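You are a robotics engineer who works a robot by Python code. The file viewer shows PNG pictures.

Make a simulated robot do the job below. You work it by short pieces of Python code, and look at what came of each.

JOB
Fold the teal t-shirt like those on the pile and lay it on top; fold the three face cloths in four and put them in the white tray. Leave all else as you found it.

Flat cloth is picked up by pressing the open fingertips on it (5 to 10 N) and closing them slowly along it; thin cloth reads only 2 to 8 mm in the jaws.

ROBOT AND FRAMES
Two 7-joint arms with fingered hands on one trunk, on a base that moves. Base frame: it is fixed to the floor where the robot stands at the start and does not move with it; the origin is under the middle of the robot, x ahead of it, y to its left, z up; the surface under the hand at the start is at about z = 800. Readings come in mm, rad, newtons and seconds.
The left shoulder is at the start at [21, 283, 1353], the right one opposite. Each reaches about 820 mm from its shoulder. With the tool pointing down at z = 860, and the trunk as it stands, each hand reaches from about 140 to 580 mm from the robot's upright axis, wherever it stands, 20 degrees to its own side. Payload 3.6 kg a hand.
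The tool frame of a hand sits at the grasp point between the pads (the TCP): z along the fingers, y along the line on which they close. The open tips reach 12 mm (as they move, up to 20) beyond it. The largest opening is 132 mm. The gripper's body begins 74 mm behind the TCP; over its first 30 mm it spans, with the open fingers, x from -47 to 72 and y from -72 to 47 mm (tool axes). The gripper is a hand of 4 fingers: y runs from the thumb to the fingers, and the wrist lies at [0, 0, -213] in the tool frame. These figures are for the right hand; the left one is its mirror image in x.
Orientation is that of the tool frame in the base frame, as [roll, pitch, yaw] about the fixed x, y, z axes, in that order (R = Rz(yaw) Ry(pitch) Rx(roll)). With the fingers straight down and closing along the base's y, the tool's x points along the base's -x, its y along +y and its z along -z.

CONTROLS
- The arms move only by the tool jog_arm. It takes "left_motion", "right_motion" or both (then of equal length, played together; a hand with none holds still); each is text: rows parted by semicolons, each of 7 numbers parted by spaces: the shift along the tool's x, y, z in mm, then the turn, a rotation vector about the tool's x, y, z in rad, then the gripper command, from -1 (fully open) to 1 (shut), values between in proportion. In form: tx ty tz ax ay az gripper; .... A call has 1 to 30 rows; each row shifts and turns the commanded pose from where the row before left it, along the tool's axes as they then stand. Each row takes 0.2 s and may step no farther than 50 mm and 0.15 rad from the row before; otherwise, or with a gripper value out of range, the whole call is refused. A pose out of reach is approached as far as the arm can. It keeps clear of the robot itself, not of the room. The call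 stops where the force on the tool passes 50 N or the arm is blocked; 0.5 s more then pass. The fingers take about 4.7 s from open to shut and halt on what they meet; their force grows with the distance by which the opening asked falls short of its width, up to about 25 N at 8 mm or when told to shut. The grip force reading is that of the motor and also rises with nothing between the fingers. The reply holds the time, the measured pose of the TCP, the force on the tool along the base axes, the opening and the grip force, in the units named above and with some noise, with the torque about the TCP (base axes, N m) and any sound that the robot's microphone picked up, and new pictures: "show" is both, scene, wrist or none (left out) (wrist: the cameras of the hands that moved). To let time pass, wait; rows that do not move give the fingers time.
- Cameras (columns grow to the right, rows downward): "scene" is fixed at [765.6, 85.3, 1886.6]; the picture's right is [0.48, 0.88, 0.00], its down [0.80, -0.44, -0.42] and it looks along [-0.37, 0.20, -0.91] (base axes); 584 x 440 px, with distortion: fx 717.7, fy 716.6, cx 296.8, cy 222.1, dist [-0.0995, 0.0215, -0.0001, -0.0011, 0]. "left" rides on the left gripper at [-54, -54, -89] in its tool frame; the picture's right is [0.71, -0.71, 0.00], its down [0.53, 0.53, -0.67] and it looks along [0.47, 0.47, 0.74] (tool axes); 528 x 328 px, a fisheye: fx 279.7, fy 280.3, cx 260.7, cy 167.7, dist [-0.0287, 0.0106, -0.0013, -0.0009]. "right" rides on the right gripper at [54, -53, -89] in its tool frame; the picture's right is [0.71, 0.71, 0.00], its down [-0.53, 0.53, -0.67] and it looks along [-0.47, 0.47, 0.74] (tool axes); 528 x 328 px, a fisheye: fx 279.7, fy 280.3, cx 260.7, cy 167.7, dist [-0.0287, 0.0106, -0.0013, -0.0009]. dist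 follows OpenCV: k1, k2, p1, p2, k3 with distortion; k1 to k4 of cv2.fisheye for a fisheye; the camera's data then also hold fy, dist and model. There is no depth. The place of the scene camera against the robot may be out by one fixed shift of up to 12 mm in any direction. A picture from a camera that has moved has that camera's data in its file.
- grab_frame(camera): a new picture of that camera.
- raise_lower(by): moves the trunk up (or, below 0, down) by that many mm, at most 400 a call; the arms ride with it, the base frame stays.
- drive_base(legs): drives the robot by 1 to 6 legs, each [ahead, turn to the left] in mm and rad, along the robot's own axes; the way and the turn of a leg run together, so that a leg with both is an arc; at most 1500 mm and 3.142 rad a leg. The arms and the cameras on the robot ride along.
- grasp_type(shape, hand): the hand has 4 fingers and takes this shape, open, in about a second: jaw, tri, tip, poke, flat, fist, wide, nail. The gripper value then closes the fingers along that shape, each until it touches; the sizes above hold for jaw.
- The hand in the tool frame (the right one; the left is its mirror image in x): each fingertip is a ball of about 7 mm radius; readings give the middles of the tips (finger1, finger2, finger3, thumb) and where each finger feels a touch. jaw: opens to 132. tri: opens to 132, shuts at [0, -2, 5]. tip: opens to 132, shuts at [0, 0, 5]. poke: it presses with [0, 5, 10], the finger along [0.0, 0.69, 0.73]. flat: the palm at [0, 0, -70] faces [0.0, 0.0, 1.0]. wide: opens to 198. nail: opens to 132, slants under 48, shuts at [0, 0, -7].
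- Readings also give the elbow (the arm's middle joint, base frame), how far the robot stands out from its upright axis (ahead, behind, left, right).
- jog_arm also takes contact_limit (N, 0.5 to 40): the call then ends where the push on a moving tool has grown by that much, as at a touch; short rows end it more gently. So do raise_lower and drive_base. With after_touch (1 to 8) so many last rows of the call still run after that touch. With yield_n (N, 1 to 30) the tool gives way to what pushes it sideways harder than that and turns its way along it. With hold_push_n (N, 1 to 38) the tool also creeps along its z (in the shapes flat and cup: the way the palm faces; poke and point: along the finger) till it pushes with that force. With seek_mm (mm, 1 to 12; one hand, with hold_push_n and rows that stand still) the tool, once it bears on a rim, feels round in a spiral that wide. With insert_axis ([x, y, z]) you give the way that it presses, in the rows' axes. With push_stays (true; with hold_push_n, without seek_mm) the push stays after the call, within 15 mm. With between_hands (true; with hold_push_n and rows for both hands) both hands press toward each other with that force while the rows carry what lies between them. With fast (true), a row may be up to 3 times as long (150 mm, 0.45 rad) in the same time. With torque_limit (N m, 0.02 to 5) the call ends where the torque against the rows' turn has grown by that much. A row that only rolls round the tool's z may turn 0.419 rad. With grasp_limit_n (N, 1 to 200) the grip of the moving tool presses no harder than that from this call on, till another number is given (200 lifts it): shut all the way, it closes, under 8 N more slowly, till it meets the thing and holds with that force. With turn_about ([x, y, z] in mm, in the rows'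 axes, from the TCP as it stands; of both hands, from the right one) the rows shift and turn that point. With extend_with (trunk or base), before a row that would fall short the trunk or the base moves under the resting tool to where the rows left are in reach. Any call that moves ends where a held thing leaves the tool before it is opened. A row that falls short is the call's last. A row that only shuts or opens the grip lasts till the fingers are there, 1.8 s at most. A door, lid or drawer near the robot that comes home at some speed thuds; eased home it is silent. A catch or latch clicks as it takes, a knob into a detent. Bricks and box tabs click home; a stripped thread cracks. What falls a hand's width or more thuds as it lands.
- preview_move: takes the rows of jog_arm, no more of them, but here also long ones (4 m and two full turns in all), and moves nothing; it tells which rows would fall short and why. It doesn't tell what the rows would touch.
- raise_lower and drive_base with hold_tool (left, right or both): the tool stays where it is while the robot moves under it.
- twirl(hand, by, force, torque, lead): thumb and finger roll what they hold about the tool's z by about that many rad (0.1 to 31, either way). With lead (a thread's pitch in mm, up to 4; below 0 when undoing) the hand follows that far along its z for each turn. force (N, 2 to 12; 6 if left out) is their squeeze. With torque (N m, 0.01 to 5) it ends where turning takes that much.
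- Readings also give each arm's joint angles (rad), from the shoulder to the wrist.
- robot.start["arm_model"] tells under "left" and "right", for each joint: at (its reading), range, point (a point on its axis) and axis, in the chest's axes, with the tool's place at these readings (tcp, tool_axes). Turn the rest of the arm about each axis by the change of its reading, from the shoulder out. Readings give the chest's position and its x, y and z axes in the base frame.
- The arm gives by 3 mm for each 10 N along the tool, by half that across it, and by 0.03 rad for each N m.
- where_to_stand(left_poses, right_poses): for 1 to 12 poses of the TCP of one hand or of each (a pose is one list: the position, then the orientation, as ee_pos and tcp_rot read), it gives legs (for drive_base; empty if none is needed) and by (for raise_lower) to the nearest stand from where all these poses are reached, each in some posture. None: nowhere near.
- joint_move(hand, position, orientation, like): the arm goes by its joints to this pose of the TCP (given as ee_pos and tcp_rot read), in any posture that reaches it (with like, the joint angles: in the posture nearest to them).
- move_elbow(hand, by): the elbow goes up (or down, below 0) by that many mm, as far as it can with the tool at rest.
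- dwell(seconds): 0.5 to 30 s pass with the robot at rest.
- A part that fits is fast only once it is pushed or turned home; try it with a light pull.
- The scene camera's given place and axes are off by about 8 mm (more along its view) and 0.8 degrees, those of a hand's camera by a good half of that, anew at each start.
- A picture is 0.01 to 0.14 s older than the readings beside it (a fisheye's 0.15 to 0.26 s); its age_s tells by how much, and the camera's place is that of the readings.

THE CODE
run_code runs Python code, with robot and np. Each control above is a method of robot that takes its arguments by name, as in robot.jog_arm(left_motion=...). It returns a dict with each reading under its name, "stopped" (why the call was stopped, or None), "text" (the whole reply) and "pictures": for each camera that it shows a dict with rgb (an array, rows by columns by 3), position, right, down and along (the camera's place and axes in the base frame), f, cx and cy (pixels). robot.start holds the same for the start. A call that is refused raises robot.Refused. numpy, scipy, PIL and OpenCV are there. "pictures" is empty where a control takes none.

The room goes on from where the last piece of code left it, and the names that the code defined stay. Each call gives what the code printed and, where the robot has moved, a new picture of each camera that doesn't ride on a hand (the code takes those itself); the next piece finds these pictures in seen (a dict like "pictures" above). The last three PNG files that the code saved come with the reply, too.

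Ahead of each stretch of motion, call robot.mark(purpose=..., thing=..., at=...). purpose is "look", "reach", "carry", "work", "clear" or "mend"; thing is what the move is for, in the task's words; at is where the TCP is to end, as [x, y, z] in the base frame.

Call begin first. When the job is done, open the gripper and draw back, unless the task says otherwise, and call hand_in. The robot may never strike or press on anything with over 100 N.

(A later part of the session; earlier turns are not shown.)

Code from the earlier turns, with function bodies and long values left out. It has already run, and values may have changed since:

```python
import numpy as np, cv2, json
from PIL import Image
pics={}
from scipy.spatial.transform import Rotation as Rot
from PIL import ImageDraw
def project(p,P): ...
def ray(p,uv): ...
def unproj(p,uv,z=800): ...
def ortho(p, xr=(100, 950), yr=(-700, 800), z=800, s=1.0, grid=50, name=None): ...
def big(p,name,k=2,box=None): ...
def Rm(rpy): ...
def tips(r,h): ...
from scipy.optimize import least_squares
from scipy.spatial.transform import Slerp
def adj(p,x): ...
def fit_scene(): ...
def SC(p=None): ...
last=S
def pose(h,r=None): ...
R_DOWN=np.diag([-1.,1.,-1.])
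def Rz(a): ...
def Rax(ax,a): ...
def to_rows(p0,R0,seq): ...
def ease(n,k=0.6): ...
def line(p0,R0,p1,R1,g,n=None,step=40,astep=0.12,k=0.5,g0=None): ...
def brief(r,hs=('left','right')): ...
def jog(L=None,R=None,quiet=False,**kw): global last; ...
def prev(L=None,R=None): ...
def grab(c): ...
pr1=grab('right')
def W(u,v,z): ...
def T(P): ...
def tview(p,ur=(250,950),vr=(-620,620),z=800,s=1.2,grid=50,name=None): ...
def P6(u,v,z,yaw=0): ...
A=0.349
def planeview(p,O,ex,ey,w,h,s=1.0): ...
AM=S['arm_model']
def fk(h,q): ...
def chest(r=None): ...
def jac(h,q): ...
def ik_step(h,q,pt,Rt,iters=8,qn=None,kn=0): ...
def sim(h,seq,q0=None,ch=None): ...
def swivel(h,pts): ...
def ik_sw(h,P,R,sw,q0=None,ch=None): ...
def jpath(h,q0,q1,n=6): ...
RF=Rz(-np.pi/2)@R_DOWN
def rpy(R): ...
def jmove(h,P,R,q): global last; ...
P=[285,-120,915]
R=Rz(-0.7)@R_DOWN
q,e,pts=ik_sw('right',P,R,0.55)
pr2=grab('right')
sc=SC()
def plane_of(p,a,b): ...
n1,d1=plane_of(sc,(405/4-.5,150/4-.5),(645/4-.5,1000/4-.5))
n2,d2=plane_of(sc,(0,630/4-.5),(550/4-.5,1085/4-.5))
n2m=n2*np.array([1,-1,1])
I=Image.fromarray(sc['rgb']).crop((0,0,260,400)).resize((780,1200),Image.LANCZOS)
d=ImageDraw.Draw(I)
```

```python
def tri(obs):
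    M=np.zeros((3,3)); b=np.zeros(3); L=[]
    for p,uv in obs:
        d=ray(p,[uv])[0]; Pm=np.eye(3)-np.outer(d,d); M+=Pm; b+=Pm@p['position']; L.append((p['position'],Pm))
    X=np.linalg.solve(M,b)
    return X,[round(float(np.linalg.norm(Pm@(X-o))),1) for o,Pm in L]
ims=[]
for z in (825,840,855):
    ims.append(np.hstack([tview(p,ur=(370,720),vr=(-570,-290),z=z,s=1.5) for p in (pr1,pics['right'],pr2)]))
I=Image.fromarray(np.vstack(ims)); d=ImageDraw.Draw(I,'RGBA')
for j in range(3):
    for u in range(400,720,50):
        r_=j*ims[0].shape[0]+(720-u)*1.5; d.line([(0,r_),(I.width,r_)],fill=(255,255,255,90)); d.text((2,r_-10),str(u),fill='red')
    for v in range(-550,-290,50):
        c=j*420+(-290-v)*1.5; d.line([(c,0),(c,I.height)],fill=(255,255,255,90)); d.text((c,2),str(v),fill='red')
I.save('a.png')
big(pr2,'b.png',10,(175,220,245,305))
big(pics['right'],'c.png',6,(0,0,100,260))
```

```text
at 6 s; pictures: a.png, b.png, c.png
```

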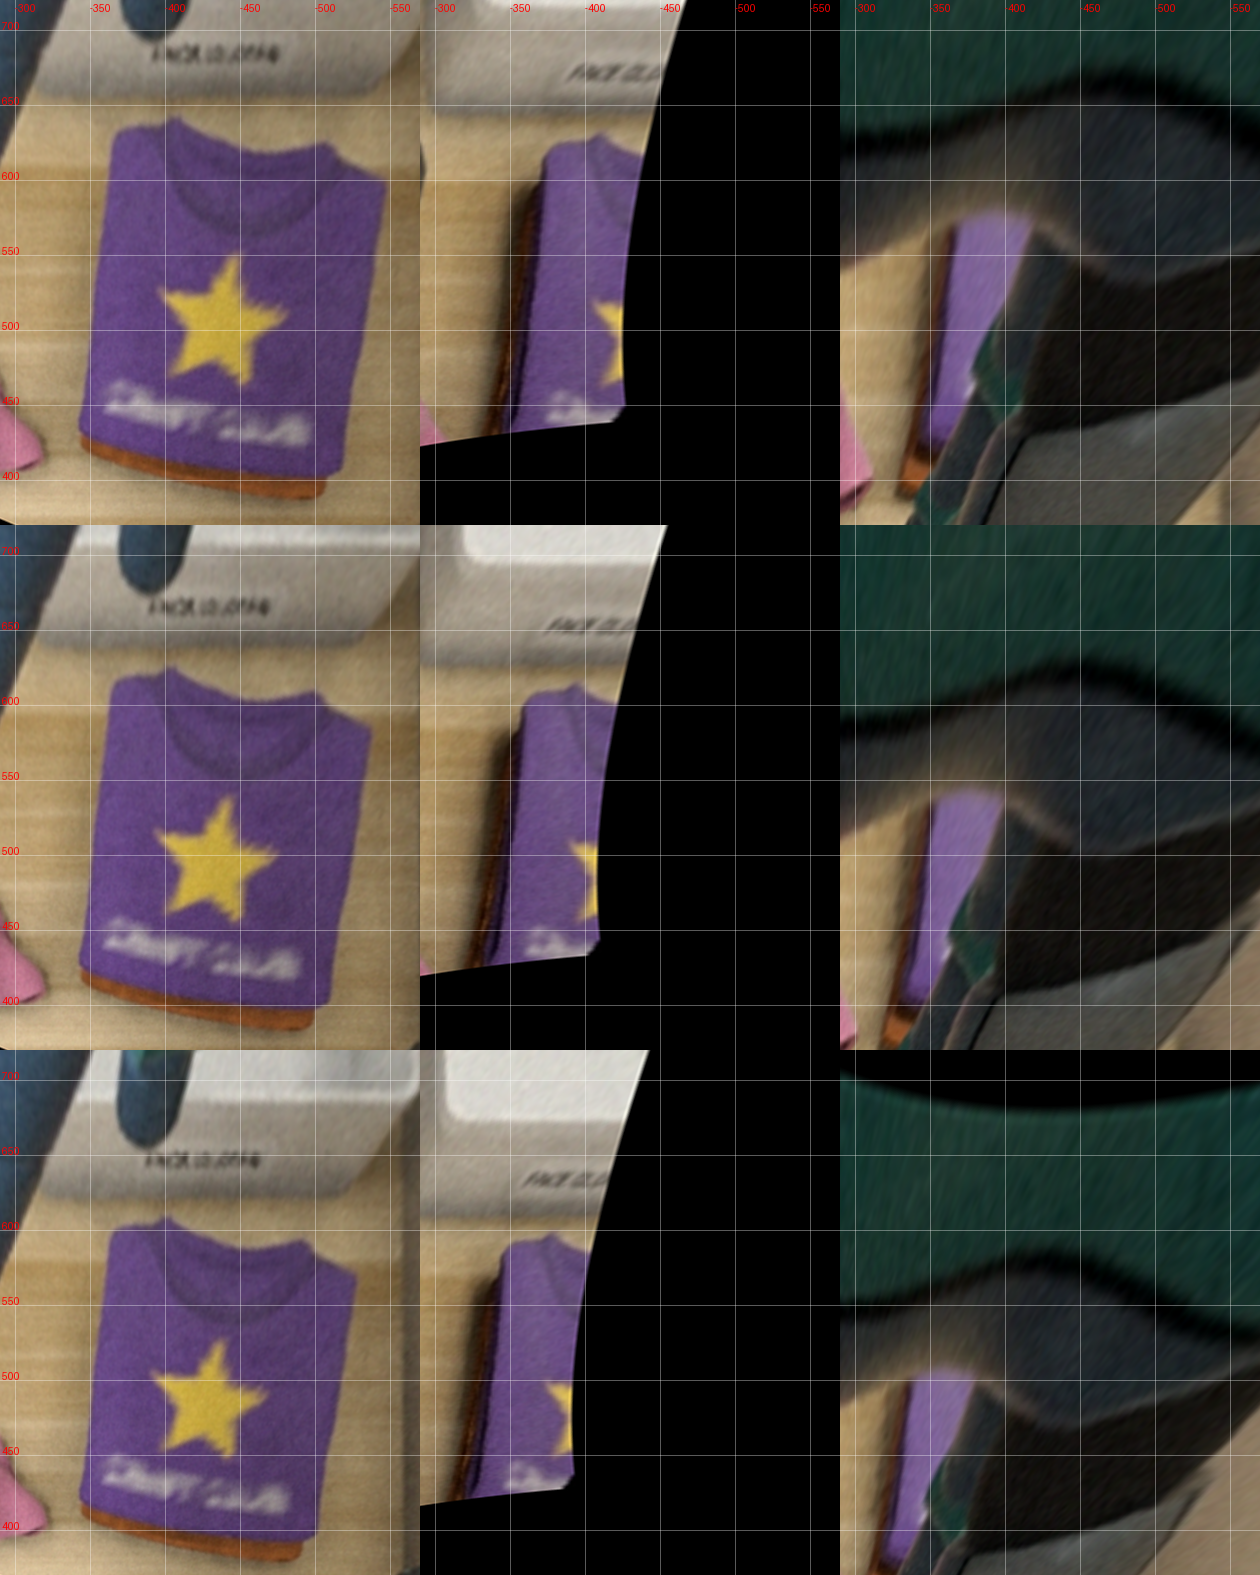

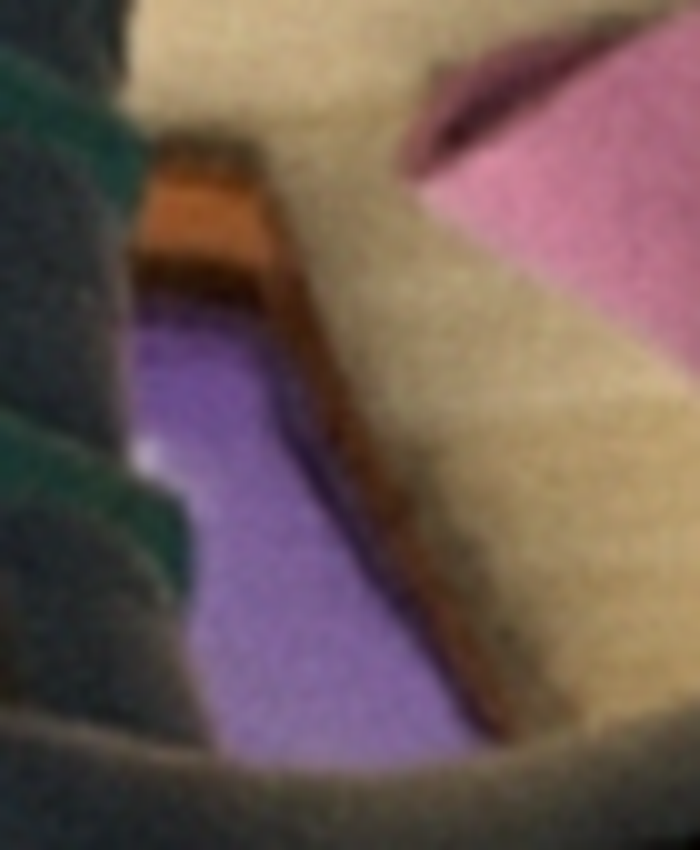

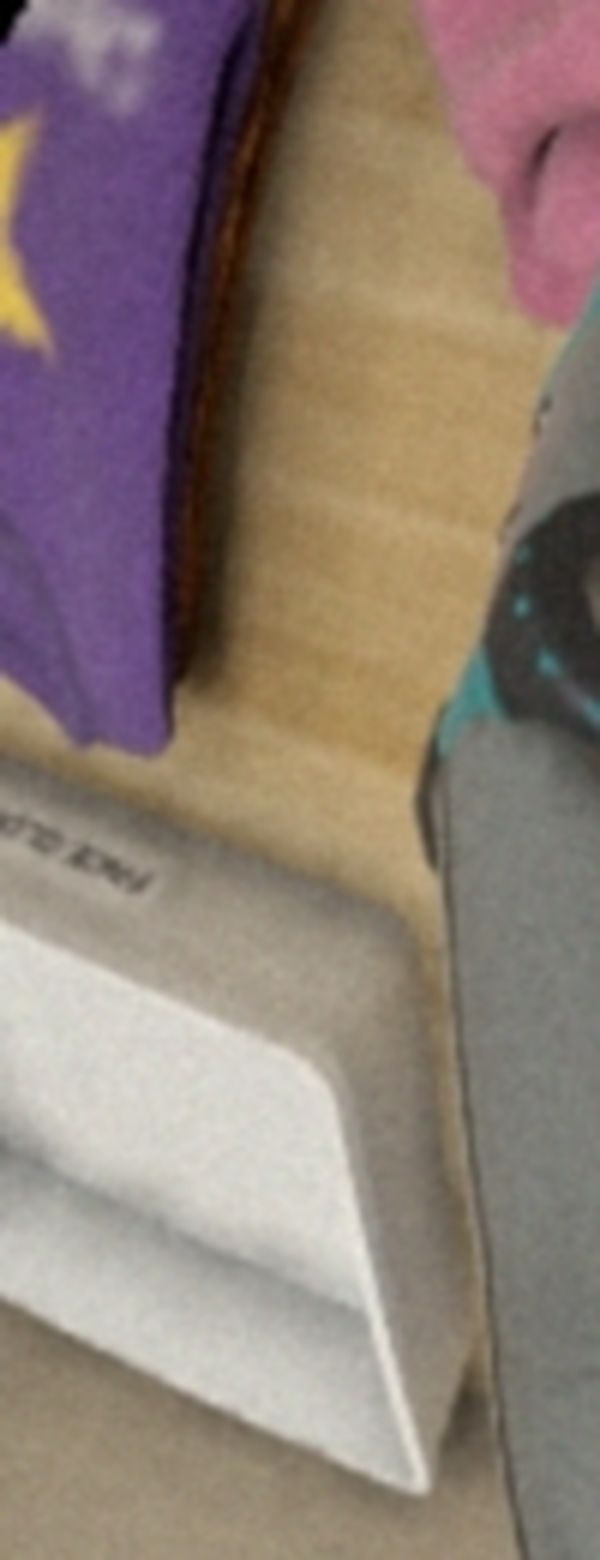

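```python
P=[255,270,905]; R=RF
for sw in (0.0,0.2,0.4):
    q,e,pts=ik_sw('left',P,R,sw); print(sw,q.round(2),round(e,2),pts[3].round(0))
q,e,pts=ik_sw('left',P,R,0.25); jpath('left',last['left_joint angles'],q)
robot.mark(purpose='reach',thing='teal t-shirt',at=P)
r=jmove('left',P,R,q)
for h in ('left','right'):
    last=robot.grasp_type(shape='tip',hand=h); print(h,last[h+'_fingertips'],last[h+'_opening'])
pl=grab('left'); big(pl,'a.png',2)
```

```text
0.0 [-0.23  0.   -0.11  2.16 -0.01 -1.94  0.04] 0.0 [ -24.  280. 1042.]
0.2 [-0.2   0.17 -0.21  2.16  0.14 -1.92  0.23] 0.0 [ -19.  330. 1045.]
0.4 [-0.16  0.34 -0.31  2.16  0.28 -1.89  0.42] 0.0 [  -6.  377. 1055.]
   tcp [450. 285. 984.] elbow [ 251.  496. 1199.] wrist [ 449.  285. 1197.] tz [ 0.  0. -1.]
   tcp [428. 260. 954.] elbow [ 229.  472. 1153.] wrist [ 426.  260. 1167.] tz [ 0.01 -0.   -1.  ]
   tcp [405. 234. 931.] elbow [ 201.  443. 1114.] wrist [ 402.  236. 1144.] tz [ 0.02 -0.   -1.  ]
   tcp [381. 209. 916.] elbow [ 170.  408. 1083.] wrist [ 377.  211. 1129.] tz [ 0.02 -0.   -1.  ]
   tcp [357. 186. 907.] elbow [ 136.  369. 1060.] wrist [ 353.  188. 1120.] tz [ 0.02 -0.   -1.  ]
   tcp [332. 167. 905.] elbow [ 102.  327. 1047.] wrist [ 332.  166. 1118.] tz [ 0.  0. -1.]
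t 8.9 stopped: None
  left [255.4, 270.1, 904.9] [3.141, -0.006, 1.574] F [0.2, -0.1, -0.1] open 132.0 gf 0.1 elbow [-16.0, 343.0, 1047.1]
  q [-0.192, 0.216, -0.239, 2.164, 0.175, -1.925, 0.286]
left [[-94.1, 0.0, -7.8], [-0.5, 72.9, 4.8], [94.4, -0.1, -8.2], [-0.1, -73.5, 5.6]] 132.0
right [[91.7, 0.0, -5.0], [-0.4, 72.0, 5.5], [-92.2, 0.1, -4.9], [-0.2, -72.9, 4.2]] 132.0
at 11 s; pictures: scene, a.png
```

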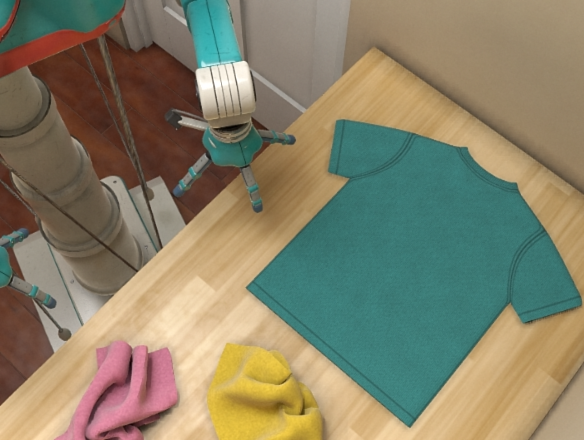

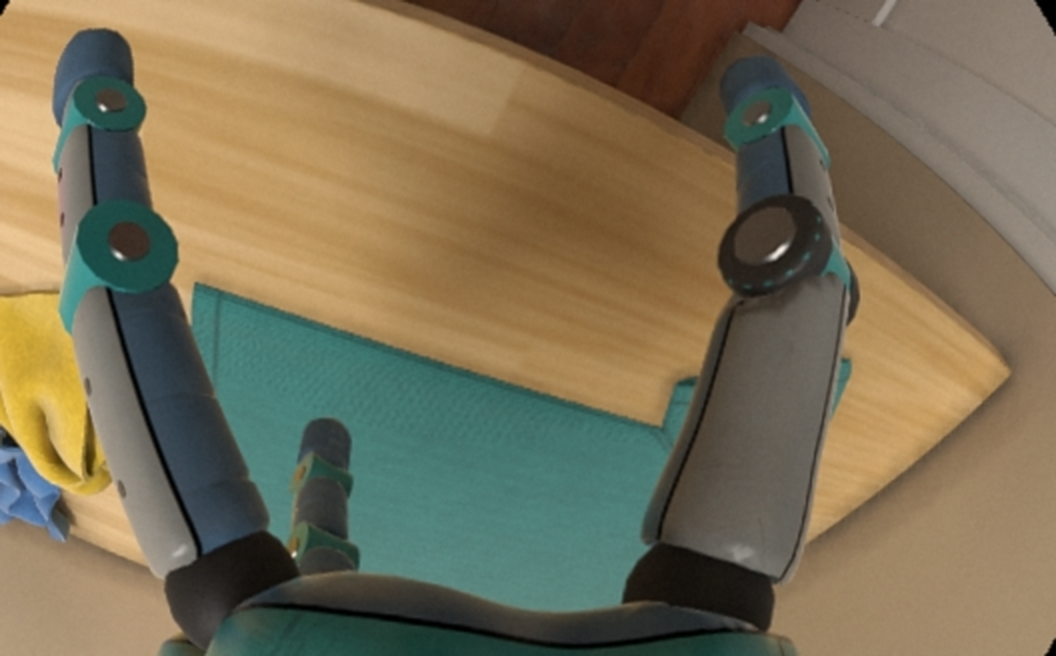

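```python
sc1=SC(grab('scene'))
tview(sc1,ur=(280,930),vr=(-150,600),s=1.8,name='a.png')
def rob(r=None):
    r=r or last; x,y,h=r['robot x, y, heading']; p=T([x,y,0]); return p[0],p[1],h-A
def drive(legs,**kw):
    global last
    r=robot.drive_base(legs=[[float(a),float(b)] for a,b in legs],**kw); last=r; brief(r); print('  stand u,v,h',np.round(rob(),3),'chest',r['chest position']); return r
u,v,h=rob(); du,dv=165-u,50-v; hd=np.arctan2(dv,du)
robot.mark(purpose='reach',thing='teal t-shirt',at=[float(x) for x in W(400,335,905)])
r=drive([[0,hd-h],[np.hypot(du,dv),0],[0,0.07-hd]])
print(r['text'])
print({k:v for k,v in r['pictures']['scene'].items() if k!='rgb'})
```

```text
t 15.2 stopped: None
  left [260.2, 452.1, 904.7] [-3.141, 0.004, 1.99] F [0.3, 0.1, -0.1] open 131.8 gf 0.1 elbow [-18.2, 407.1, 1047.0]
  right [448.0, 109.2, 914.8] [-3.141, 0.002, 2.869] F [-0.2, 0.0, -0.2] open 131.8 gf 0.0 elbow [374.9, -161.1, 1055.1]
  stand u,v,h [1.63671e+02 4.62170e+01 7.80000e-02] chest [139.8, 101.1, 1350.6]
time_s: 15.2
left_ee_pos: [260.2, 452.1, 904.7]
left_tcp_rot: [-3.141, 0.004, 1.99]
left_wrist_force: [0.3, 0.1, -0.1]
left_torque: [-0.02, 0.03, -0.02]
left_opening: 131.8
left_grasp_force: 0.1
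left_shape: tip
left_fingertips: [[-96.4, 0.3, -10.4], [-0.5, 72.9, 4.8], [97.3, -0.5, -10.2], [-0.1, -73.5, 5.6]]
left_joint angles: [-0.194, 0.22, -0.234, 2.166, 0.187, -1.922, 0.278]
left_elbow: [-18.2, 407.1, 1047.0]
right_ee_pos: [448.0, 109.2, 914.8]
right_tcp_rot: [-3.141, 0.002, 2.869]
right_wrist_force: [-0.2, 0.0, -0.2]
right_torque: [0.01, -0.03, 0.0]
right_opening: 131.8
right_grasp_force: 0.0
right_shape: tip
right_fingertips: [[93.5, 0.3, -8.2], [-0.4, 72.0, 5.5], [-94.1, -0.3, -7.6], [-0.2, -72.9, 4.2]]
right_joint angles: [0.202, 0.246, -0.757, 1.976, 0.333, -1.927, 0.045]
right_elbow: [374.9, -161.1, 1055.1]
trunk travel left (down, up): [-628.0, 48.0]
robot x, y, heading: [138.0, 99.4, 0.427]
stands out: [370.0, 260.0, 400.0, 400.0]
chest position: [139.8, 101.1, 1350.6]
chest axes: [[0.9112, 0.4119, -0.0015], [-0.4119, 0.9112, -0.0001], [0.0013, 0.0007, 1.0]]
{'position': array([ 765.6,   85.3, 1886.6]), 'right': array([0.4825, 0.8759, 0.    ]), 'down': array([ 0.795 , -0.4379, -0.4198]), 'along': array([-0.3677,  0.2026, -0.9076]), 'f': 717.7, 'cx': 296.8, 'cy': 222.1, 'fy': 716.6, 'dist': array([-0.0995,  0.0215, -0.0001, -0.0011,  0.    ]), 'model': 'radial', 'age_s': 0.109}
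at 15 s; pictures: scene, a.png
```

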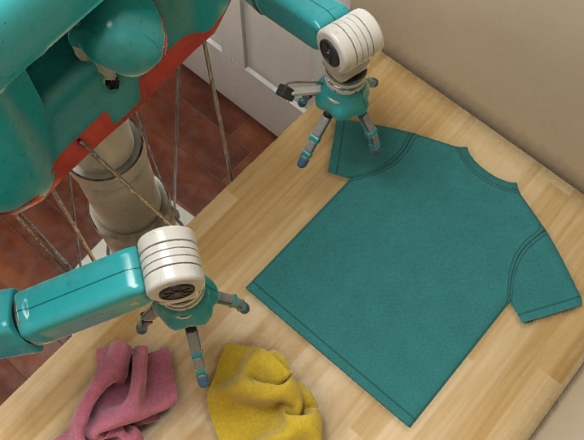

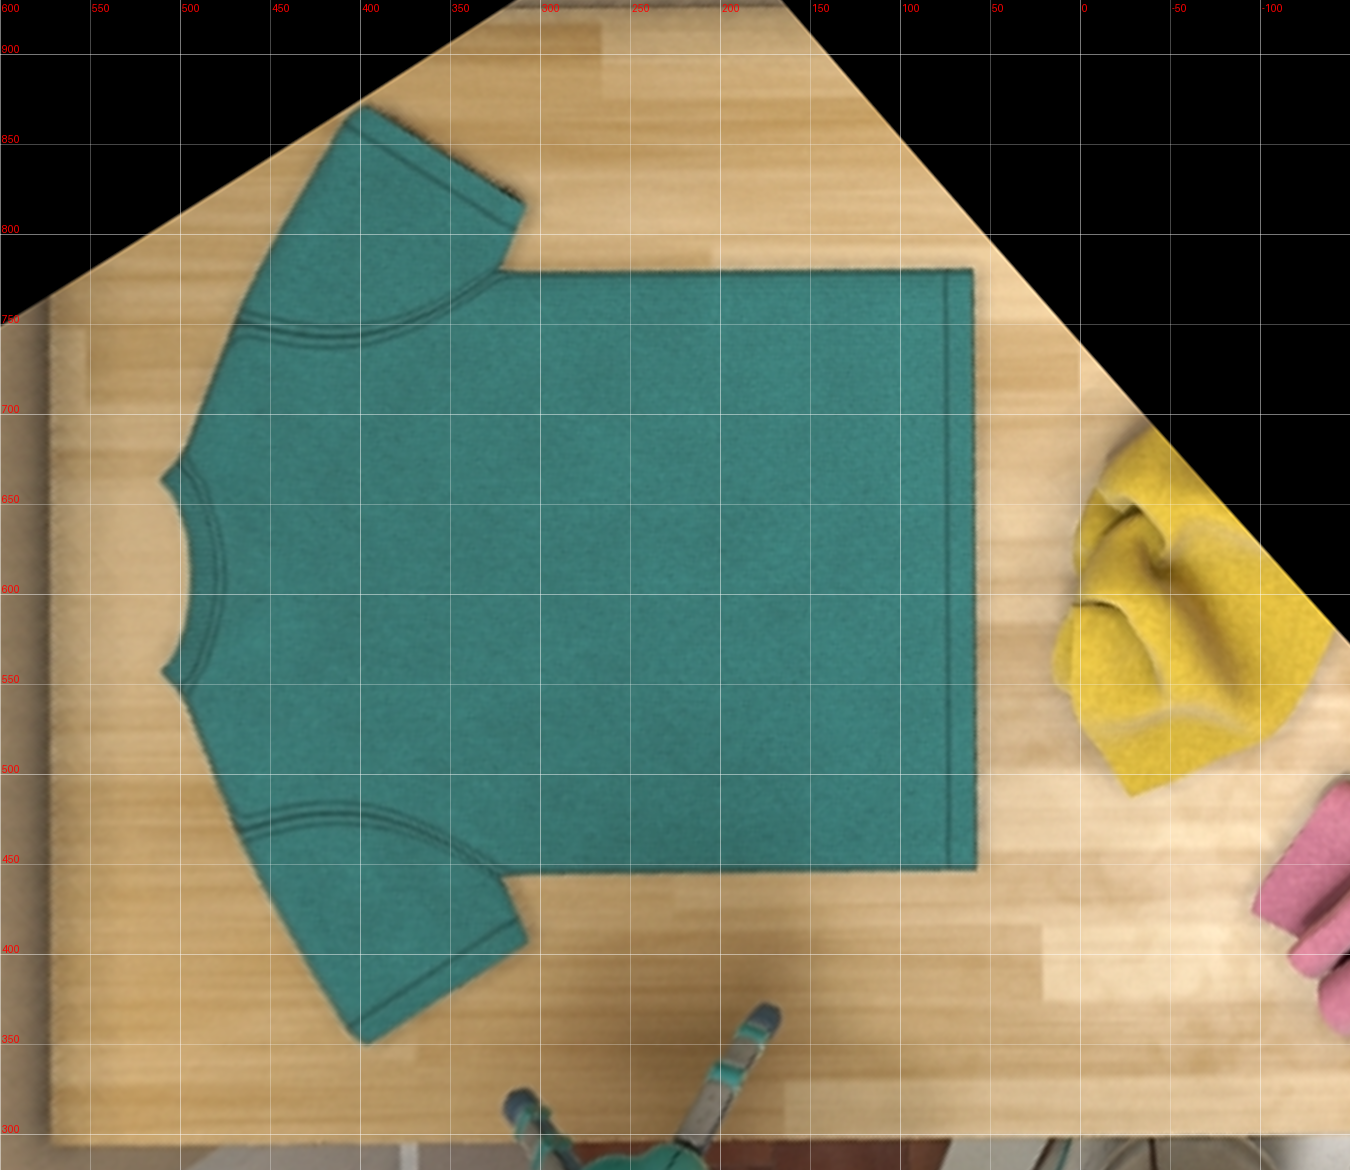

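```python
def RH(yaw=0,tilt=0,roll=0):
    # yaw 0: thumb towards the robot, closing along u. tilt>0: fingers point forward (along the closing direction); roll>0: fingers point to the left
    return Rz(A+yaw)@Rax([0,1,0],-tilt)@Rax([1,0,0],roll)@RF
def G(w): return float(np.clip(1-2*w/132,-1,1))
def simrep(h,seq,q0=None,ch=None,every=None):
    o=sim(h,seq,q0,ch); rg=np.array(AM[h]['range'])
    E=np.array([T(x[3][3]) for x in o]); Q=np.array([x[0] for x in o])
    mg=np.minimum(Q-rg[:,0],rg[:,1]-Q).min(0)
    print(h,'n',len(seq),'maxerr',round(max(x[1] for x in o),1),'elbow v',E[:,1].min().round(),E[:,1].max().round(),'z min',E[:,2].min().round(),'end elbow',E[-1].round(),'margins',mg.round(2))
    return o[-1][0]
def overlay(r=None,p=None,name='a.png',k=4,hs=('left','right'),half=60):
    r=r or last; p=p or SC(grab('scene')); ims=[]
    for h in hs:
        U=project(p,tips(r,h)); c=project(p,np.array(r[h+'_ee_pos'])).round().astype(int)
        I=Image.fromarray(p['rgb']).crop((c[0]-half,c[1]-half,c[0]+half,c[1]+half)).resize((2*half*k,2*half*k),Image.LANCZOS); d=ImageDraw.Draw(I)
        for u in U:
            x=(u-(c-half)+.5)*k; d.ellipse([x[0]-3,x[1]-3,x[0]+3,x[1]+3],outline='red')
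        ims.append(np.array(I))
    Image.fromarray(np.hstack(ims)).save(name)
PL=W(367,388,835); PR=W(457,78,835)
L=line(*pose('left'),PL,RH(),G(40),n=16); Rr=line(*pose('right'),PR,RH(),G(40),n=16)
qL=simrep('left',L); qR=simrep('right',Rr)
# check the later drag and fold too
for h,q,P0,pts in (('left',qL,PL,[(367,388,815),(237,388,820),(400,388,960),(560,388,820)]),('right',qR,PR,[(457,78,815),(327,78,820),(400,78,880),(465,78,820)])):
    s=[];p0=P0
    for p in pts: s+=line(p0,RH(),W(*p),RH(),1); p0=W(*p)
    simrep(h,s,q)
print(prev(L,Rr)['text'])
robot.mark(purpose='reach',thing='teal t-shirt, near sleeve and hem corner',at=[float(x) for x in W(367,388,815)])
r=jog(L,Rr)
for h in ('left','right'): print(r[h+'_fingertips'])
overlay(k=6)
big(grab('left'),'b.png',2); big(grab('right'),'c.png',2)
```

```text
left n 16 maxerr 0.0 elbow v 390.0 416.0 z min 1047.0 end elbow [  79.  416. 1062.] margins [0.83 0.63 2.33 0.36 2.6  0.1  2.73]
right n 16 maxerr 0.0 elbow v -274.0 -138.0 z min 1047.0 end elbow [ 265. -138. 1059.] margins [1.3  0.17 1.81 0.56 2.55 0.09 2.17]
left n 21 maxerr 11.1 elbow v 406.0 458.0 z min 1061.0 end elbow [ 276.  424. 1073.] margins [0.44 0.72 2.31 0.22 2.4  0.02 2.69]
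right n 14 maxerr 0.0 elbow v -163.0 -133.0 z min 1049.0 end elbow [ 269. -133. 1061.] margins [0.98 0.16 1.61 0.86 2.64 0.2  2.04]
every row is in reach
left fingertips at the last pose, as now bent (base frame): [[245.0, 399.0, 845.0], [280.0, 515.0, 830.0], [178.0, 581.0, 845.0], [143.0, 465.0, 830.0]]
right fingertips at the last pose, as now bent (base frame): [[371.0, 317.0, 843.0], [471.0, 254.0, 830.0], [435.0, 141.0, 843.0], [334.0, 204.0, 830.0]]
t 19.6 stopped: None
  left [212.1, 490.3, 835.0] [3.14, 0.002, 1.924] F [0.0, -0.3, 0.0] open 39.6 gf 0.0 elbow [-69.1, 418.0, 1061.9]
  right [402.5, 229.1, 835.4] [3.138, -0.001, 1.92] F [-0.1, 0.1, -0.1] open 40.5 gf 0.0 elbow [394.0, -60.0, 1074.0]
[[-96.1, 0.2, -9.1], [0.5, 25.8, 5.1], [95.3, 0.2, -9.6], [-0.4, -27.2, 5.5]]
[[95.8, -0.1, -10.3], [-0.3, 26.6, 5.1], [-95.8, -0.2, -11.0], [-0.3, -26.1, 4.9]]
at 20 s; pictures: scene, a.png, b.png, c.png
```

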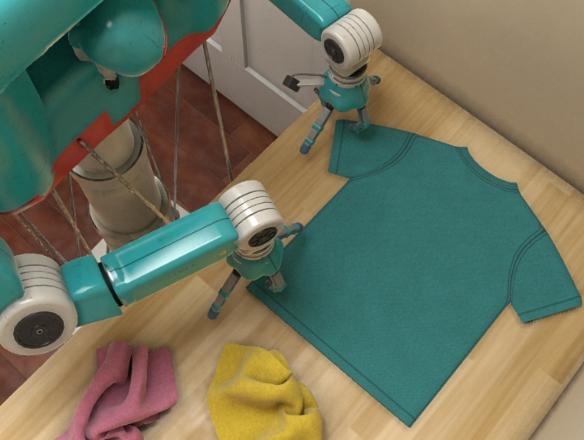

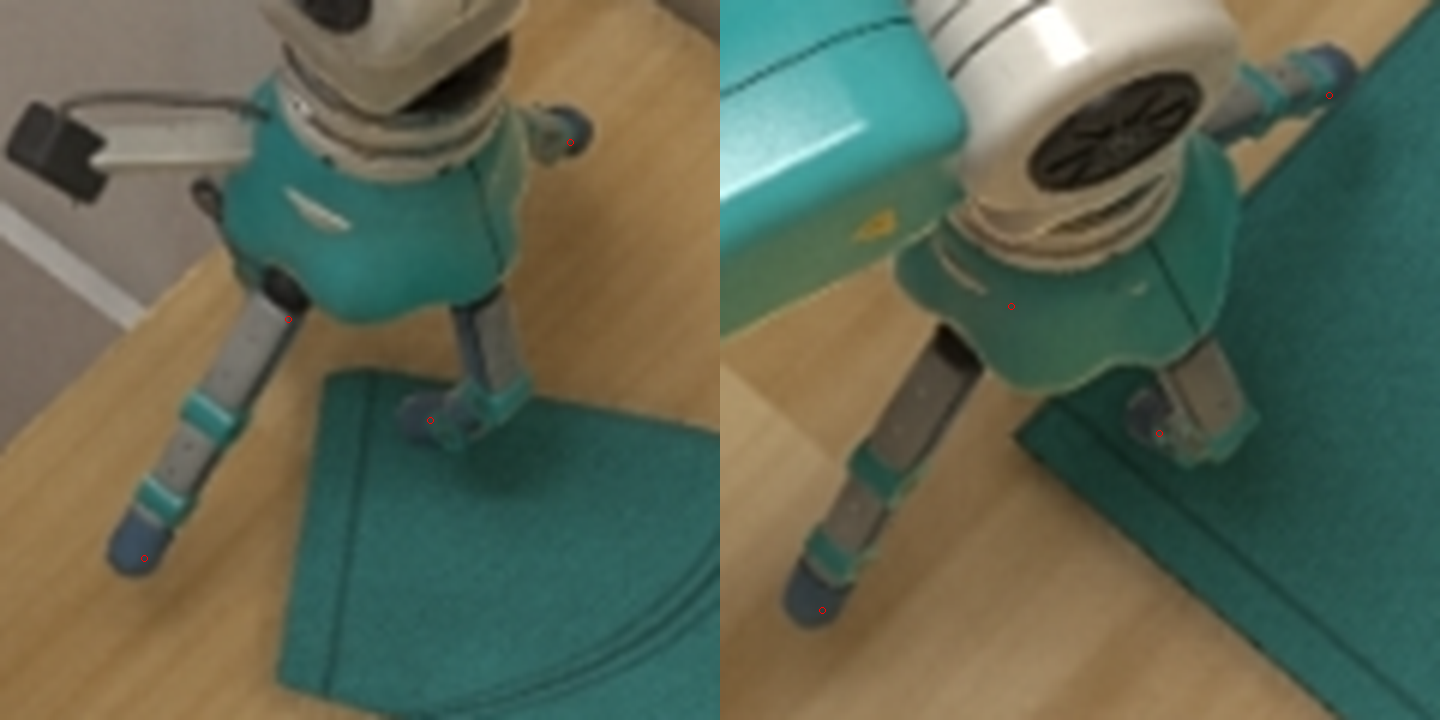

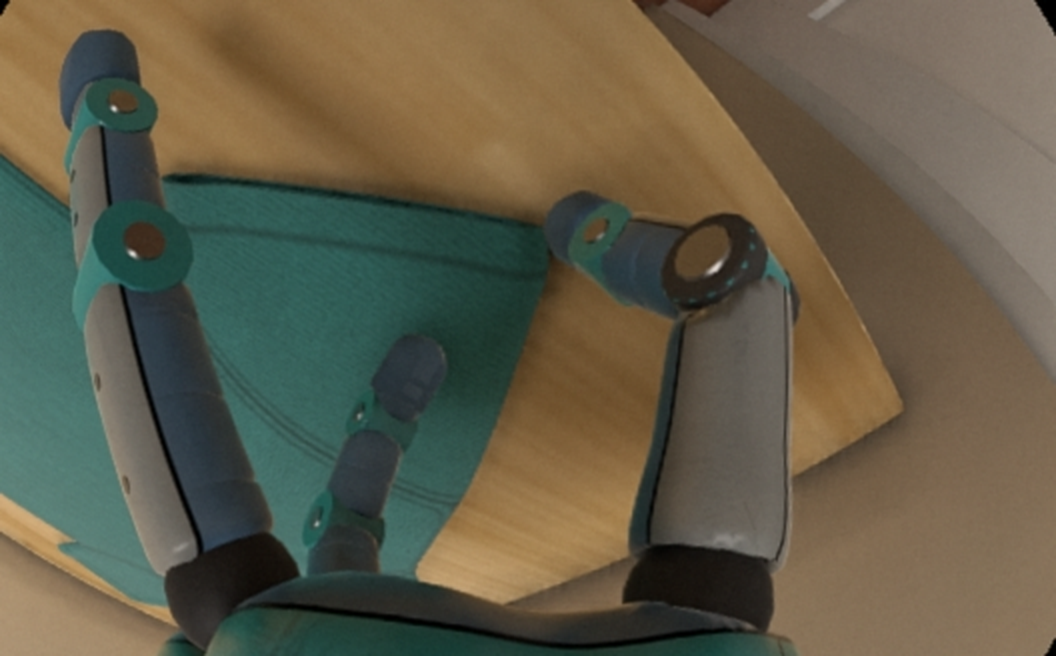

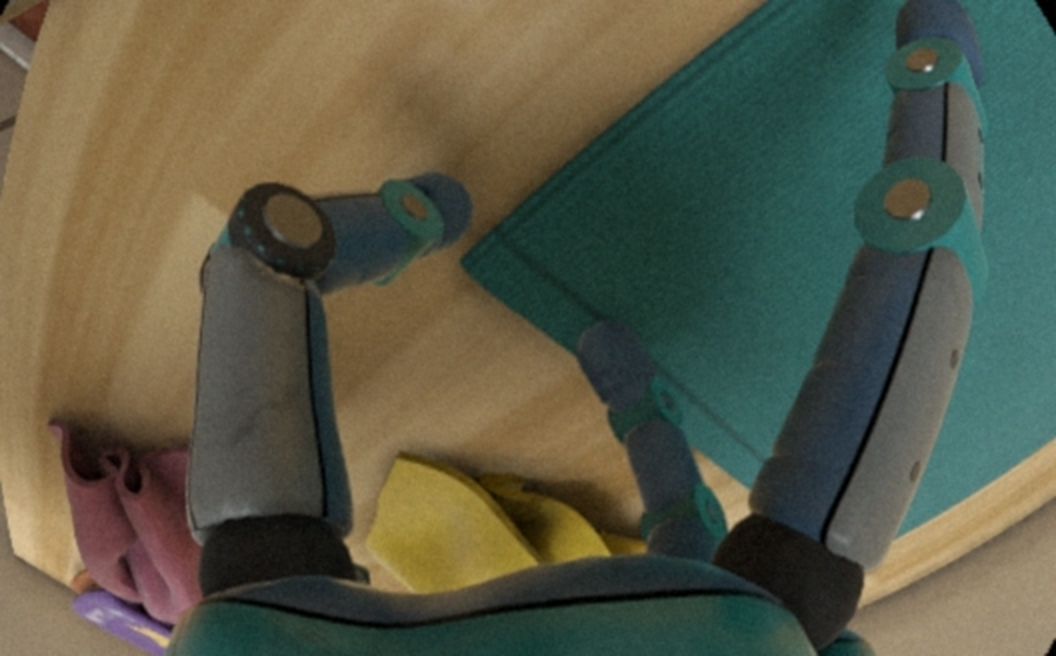

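```python
def still(h,n,g,dz=0):
    p,R=pose(h); return [(p+np.array([0,0,dz*(i+1)/n]),R,g) for i in range(n)]
r=jog(still('left',3,G(40),-13),still('right',3,G(40),-13),quiet=True); brief(r)
r=jog(still('left',6,G(40)),still('right',6,G(40)),hold_push_n=6)
print(r['text'])
big(grab('left'),'b.png',2); big(grab('right'),'c.png',2)
```

```text
t 20.5 stopped: None
  left [212.0, 490.4, 822.5] [-3.142, 0.002, 1.924] F [0.3, -0.2, -0.2] open 39.6 gf 0.1 elbow [-68.2, 416.9, 1062.3]
  right [402.6, 229.1, 822.3] [3.14, -0.001, 1.921] F [0.0, -0.1, -0.1] open 40.5 gf 0.1 elbow [391.0, -59.2, 1073.0]
t 22.1 stopped: None
  left [212.3, 489.9, 814.8] [3.135, 0.0, 1.923] F [0.6, 0.3, 4.6] open 40.5 gf 0.1 elbow [-66.9, 416.2, 1061.0]
  right [402.9, 229.9, 812.9] [3.133, -0.005, 1.921] F [0.6, -1.3, 7.4] open 40.7 gf 0.1 elbow [388.8, -56.9, 1073.1]
time_s: 22.1
left_ee_pos: [212.3, 489.9, 814.8]
left_tcp_rot: [3.135, 0.0, 1.923]
left_wrist_force: [0.6, 0.3, 4.6]
left_mean force: [0.29, 0.15, 1.91]
left_torque: [0.02, -0.08, 0.0]
left_opening: 40.5
left_grasp_force: 0.1
left_shape: tip
left_fingertips: [[-96.1, 0.2, -9.1], [0.5, 25.8, 5.1], [95.3, 0.2, -9.6], [-0.4, -27.2, 5.5]]
left_joint angles: [-0.321, 0.318, -0.19, 1.934, 0.251, -1.55, 0.117]
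left_elbow: [-66.9, 416.2, 1061.0]
right_ee_pos: [402.9, 229.9, 812.9]
right_tcp_rot: [3.133, -0.005, 1.921]
right_wrist_force: [0.6, -1.3, 7.4]
right_mean force: [0.23, -0.36, 2.23]
right_torque: [0.07, -0.18, -0.03]
right_opening: 40.7
right_grasp_force: 0.1
right_shape: tip
right_fingertips: [[95.8, -0.1, -10.3], [0.1, 24.6, 3.9], [-95.8, -0.2, -11.0], [-0.3, -26.1, 4.9]]
right_touch: [-, -, -, [-3.2, -28.3, 12.8]]
right_joint angles: [0.433, 0.0, -1.068, 1.319, 0.365, -1.499, 1.215]
right_elbow: [388.8, -56.9, 1073.1]
left joints allow a turn about the tool's z of: [5.236, -1.396]
right joints allow a turn about the tool's z of: [0.873, -4.887]
trunk travel left (down, up): [-628.0, 48.0]
robot x, y, heading: [138.0, 99.4, 0.427]
stands out: [350.0, 260.0, 430.0, 340.0]
chest position: [138.7, 100.1, 1350.3]
chest axes: [[0.9113, 0.4116, -0.0006], [-0.4116, 0.9113, 0.0003], [0.0007, 0.0, 1.0]]
at 22 s; pictures: scene, b.png, c.png
```

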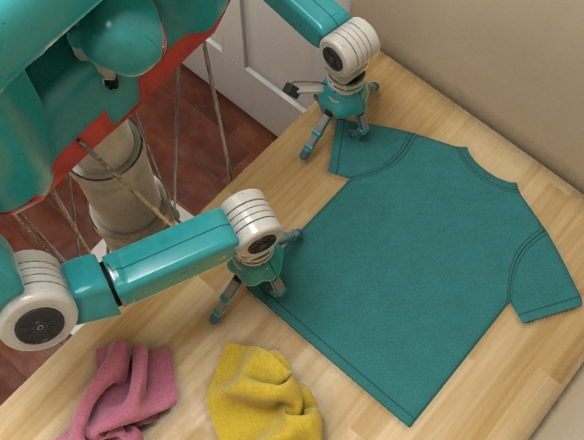

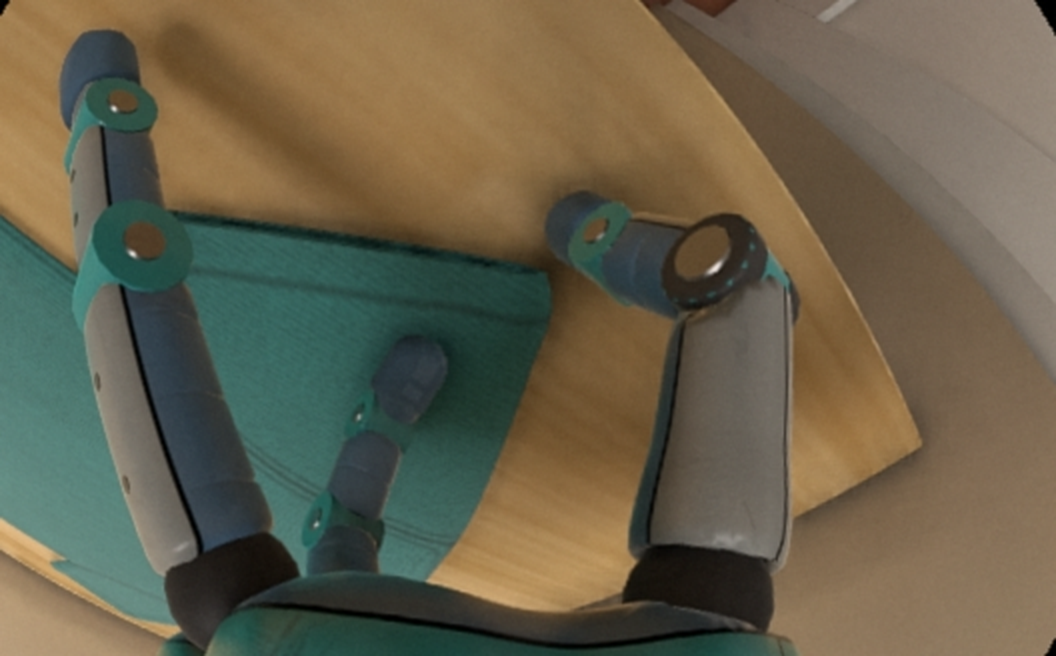

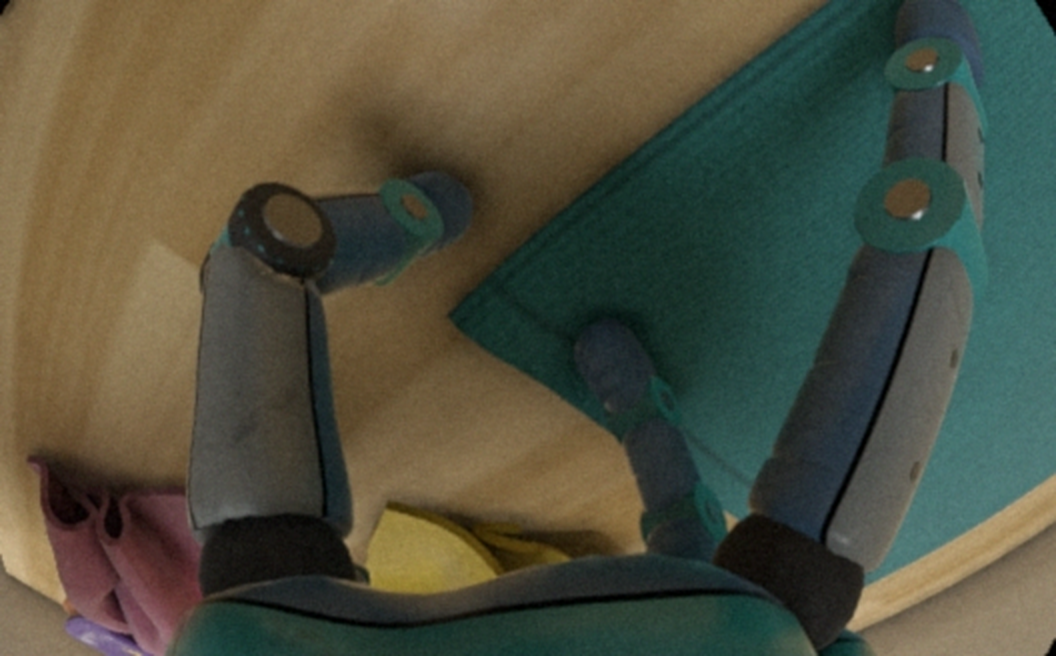

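```python
def closing(h,w0,n0=2,step=4.0):
    p,R=pose(h); ws=[w0]*n0+list(np.arange(w0-step,10,-step))+[0,0,0]
    return [(p,R,G(w)) for w in ws]
robot.mark(purpose='reach',thing='teal t-shirt, near sleeve and hem corner',at=last['left_ee_pos'])
r=jog(closing('left',40),closing('right',40),hold_push_n=7)
for h in ('left','right'): print(r[h+'_fingertips'],r.get(h+'_touch'))
def wrists(name='b.png',hs=('left','right'),k=1.5):
    global PW
    PW={h:grab(h) for h in hs}
    im=np.hstack([PW[h]['rgb'] for h in hs]); I=Image.fromarray(im); I.resize((int(I.width*k),int(I.height*k)),Image.LANCZOS).save(name)
wrists()
```

```text
t 27.6 stopped: None
  left [211.8, 489.4, 810.6] [3.138, 0.0, 1.923] F [-0.9, 0.2, 5.7] open 14.7 gf 24.9 elbow [-66.0, 416.1, 1061.1]
  right [402.2, 229.8, 809.3] [3.138, -0.005, 1.922] F [0.3, -1.3, 8.2] open 15.4 gf 24.9 elbow [387.9, -55.9, 1072.1]
[[-77.0, 0.6, 3.0], [0.2, 5.8, 0.9], [76.3, -0.1, 2.6], [0.3, -8.2, 2.6]] [[-76.8, -0.1, 9.7], None, None, None]
[[79.0, 0.4, 1.9], [-0.2, 6.5, -0.3], [-77.3, -0.3, 3.6], [-0.2, -8.0, 2.0]] [None, None, [-77.1, 0.0, 9.1], [-1.2, -7.9, 9.0]]
at 28 s; pictures: scene, b.png
```

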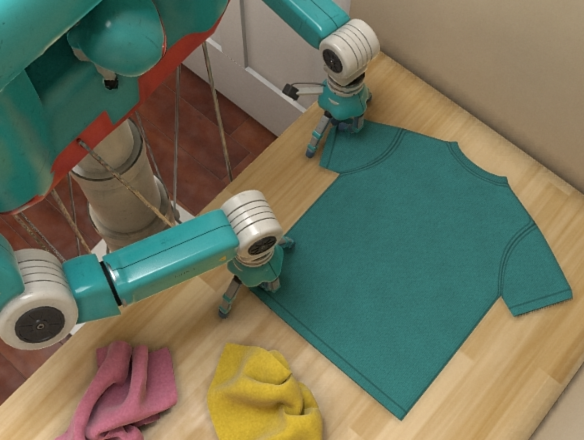

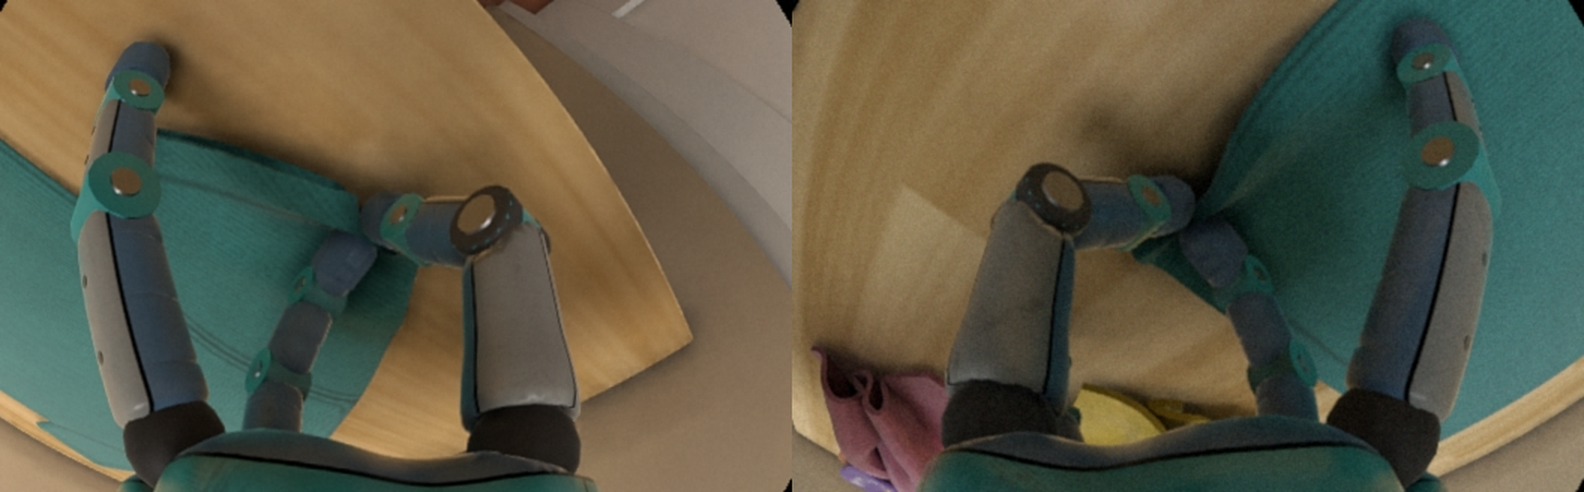

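```python
def zoom(name='a.png',hs=('left','right'),k=4,box=(170,70,360,230)):
    ims=[]
    for h in hs:
        im=Image.fromarray(PW[h]['rgb']).crop(box); a=np.array(im.resize((im.width*k,im.height*k),Image.LANCZOS)).astype(float)
        a=255*(a/np.percentile(a,99.5)).clip(0,1)**0.75
        ims.append(a.astype(np.uint8))
    Image.fromarray(np.hstack(ims)).save(name)
zoom()
print(last['text'])
```

```text
time_s: 27.6
left_ee_pos: [211.8, 489.4, 810.6]
left_tcp_rot: [3.138, 0.0, 1.923]
left_wrist_force: [-0.9, 0.2, 5.7]
left_mean force: [-0.33, -0.08, 6.36]
left_torque: [-0.01, -0.04, 0.0]
left_opening: 14.7
left_grasp_force: 24.9
left_shape: tip
left_fingertips: [[-77.0, 0.6, 3.0], [0.2, 5.8, 0.9], [76.3, -0.1, 2.6], [0.3, -8.2, 2.6]]
left_touch: [[-76.8, -0.1, 9.7], -, -, -]
left_joint angles: [-0.319, 0.314, -0.194, 1.918, 0.248, -1.541, 0.117]
left_elbow: [-66.0, 416.1, 1061.1]
right_ee_pos: [402.2, 229.8, 809.3]
right_tcp_rot: [3.138, -0.005, 1.922]
right_wrist_force: [0.3, -1.3, 8.2]
right_mean force: [0.09, -0.66, 6.59]
right_torque: [0.06, 0.08, 0.01]
right_opening: 15.4
right_grasp_force: 24.9
right_shape: tip
right_fingertips: [[79.0, 0.4, 1.9], [-0.2, 6.5, -0.3], [-77.3, -0.3, 3.6], [-0.2, -8.0, 2.0]]
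right_touch: [-, -, [-77.1, 0.0, 9.1], [-1.2, -7.9, 9.0]]
right_joint angles: [0.431, -0.005, -1.066, 1.304, 0.367, -1.491, 1.206]
right_elbow: [387.9, -55.9, 1072.1]
left joints allow a turn about the tool's z of: [5.236, -1.396]
right joints allow a turn about the tool's z of: [0.698, -4.887]
trunk travel left (down, up): [-628.0, 48.0]
robot x, y, heading: [138.0, 99.4, 0.427]
stands out: [340.0, 260.0, 430.0, 340.0]
chest position: [138.5, 99.9, 1350.2]
chest axes: [[0.9113, 0.4118, -0.0004], [-0.4118, 0.9113, 0.0003], [0.0005, -0.0001, 1.0]]
at 28 s; pictures: a.png
```

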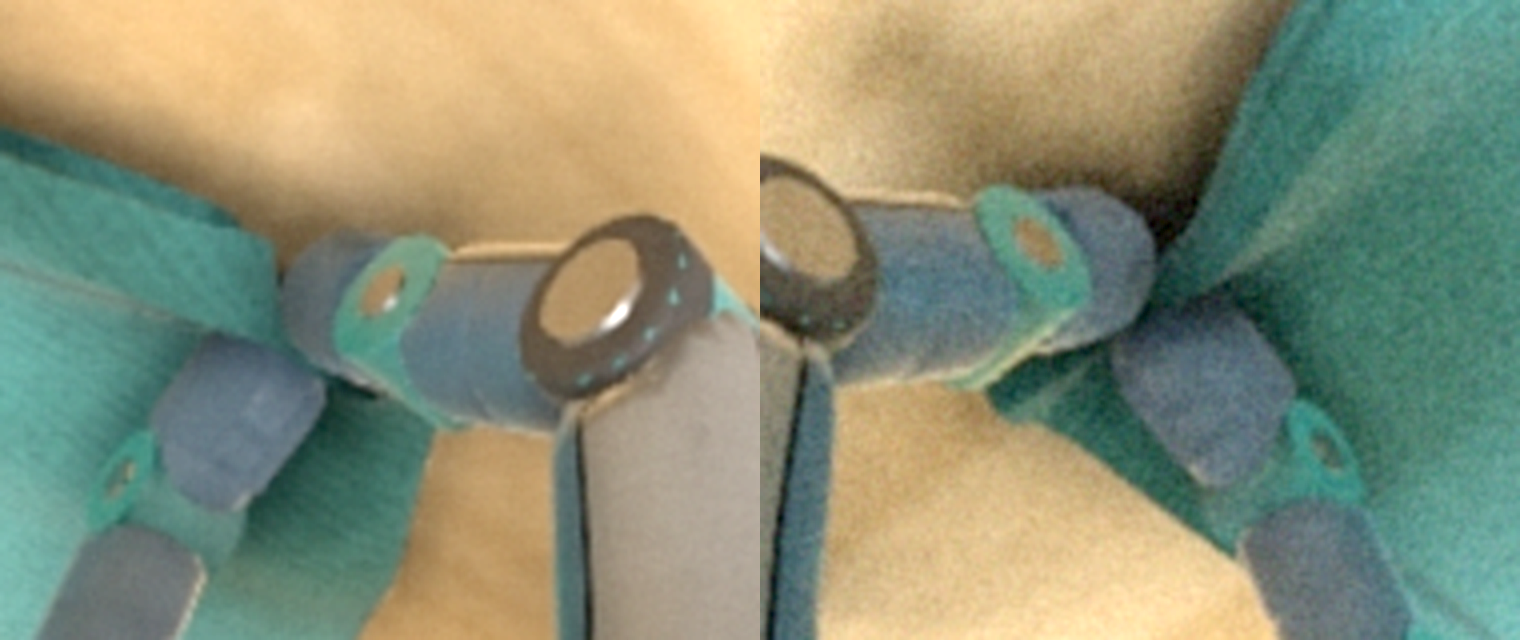

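```python
from scipy.interpolate import CubicSpline, PchipInterpolator
def curve(h,wps,n,g=1,Rs=None,k=0.6,gs=None):
    # wps: table-frame waypoints after the present pose; Rs: orientations at them
    p0,R0=pose(h); pts=np.array([T(p0)]+[np.array(w,float) for w in wps])
    d=np.r_[0,np.cumsum(np.maximum(np.linalg.norm(np.diff(pts,axis=0),axis=1),1e-3))]; d/=d[-1]
    f=PchipInterpolator(d,pts,axis=0); s=np.clip(ease(n,k),0,1)
    Rl=[R0]+(list(Rs) if Rs is not None else [R0]*len(wps))
    sl=Slerp(d,Rot.from_matrix(np.array(Rl)))
    if gs is None: gs=[g]*n
    return [(W(*f(t)),sl(t).as_matrix(),gg) for t,gg in zip(s,gs)]
def tp(h): return T(pose(h)[0])
l,rr=tp('left'),tp('right'); print(l,rr)
L=curve('left',[l+[-3,0,10],l+[-30,0,14],l+[-110,0,14]],10); Rr=curve('right',[rr+[-3,0,10],rr+[-30,0,15],rr+[-110,0,15]],10)
simrep('left',L);simrep('right',Rr)
robot.mark(purpose='work',thing='teal t-shirt: draw it within reach',at=[float(x) for x in L[-1][0]])
r=jog(L,Rr)
for h in ('left','right'): print(r[h+'_fingertips'],r.get(h+'_touch'))
wrists(); tview(SC(grab('scene')),ur=(200,900),vr=(-150,600),s=1.5,name='a.png')
```

```text
[366.38604098 387.46982976 810.6       ] [456.53543862  78.41092582 809.3       ]
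left n 10 maxerr 0.0 elbow v 408.0 414.0 z min 1061.0 end elbow [ -24.  408. 1108.] margins [0.49 0.72 2.37 0.38 2.61 0.44 2.88]
right n 10 maxerr 0.0 elbow v -206.0 -187.0 z min 1050.0 end elbow [ 287. -206. 1050.] margins [1.39 0.4  1.33 0.93 2.49 0.39 1.62]
t 30.1 stopped: None
  left [108.2, 452.5, 822.5] [3.14, 0.001, 1.923] F [0.3, 0.1, -0.2] open 14.1 gf 24.6 elbow [-161.9, 377.0, 1109.0]
  right [299.1, 190.9, 821.9] [3.138, 0.0, 1.923] F [-0.1, 0.2, -0.4] open 14.7 gf 25.1 elbow [339.9, -94.9, 1049.9]
[[-75.8, 0.0, 3.9], [0.2, 5.8, 0.9], [76.5, -0.4, 3.1], [0.3, -8.2, 2.6]] None
[[75.5, -0.6, 4.3], [0.7, 5.5, 1.1], [-75.6, 0.0, 4.0], [-0.2, -8.0, 2.0]] None
at 30 s; pictures: scene, b.png, a.png
```

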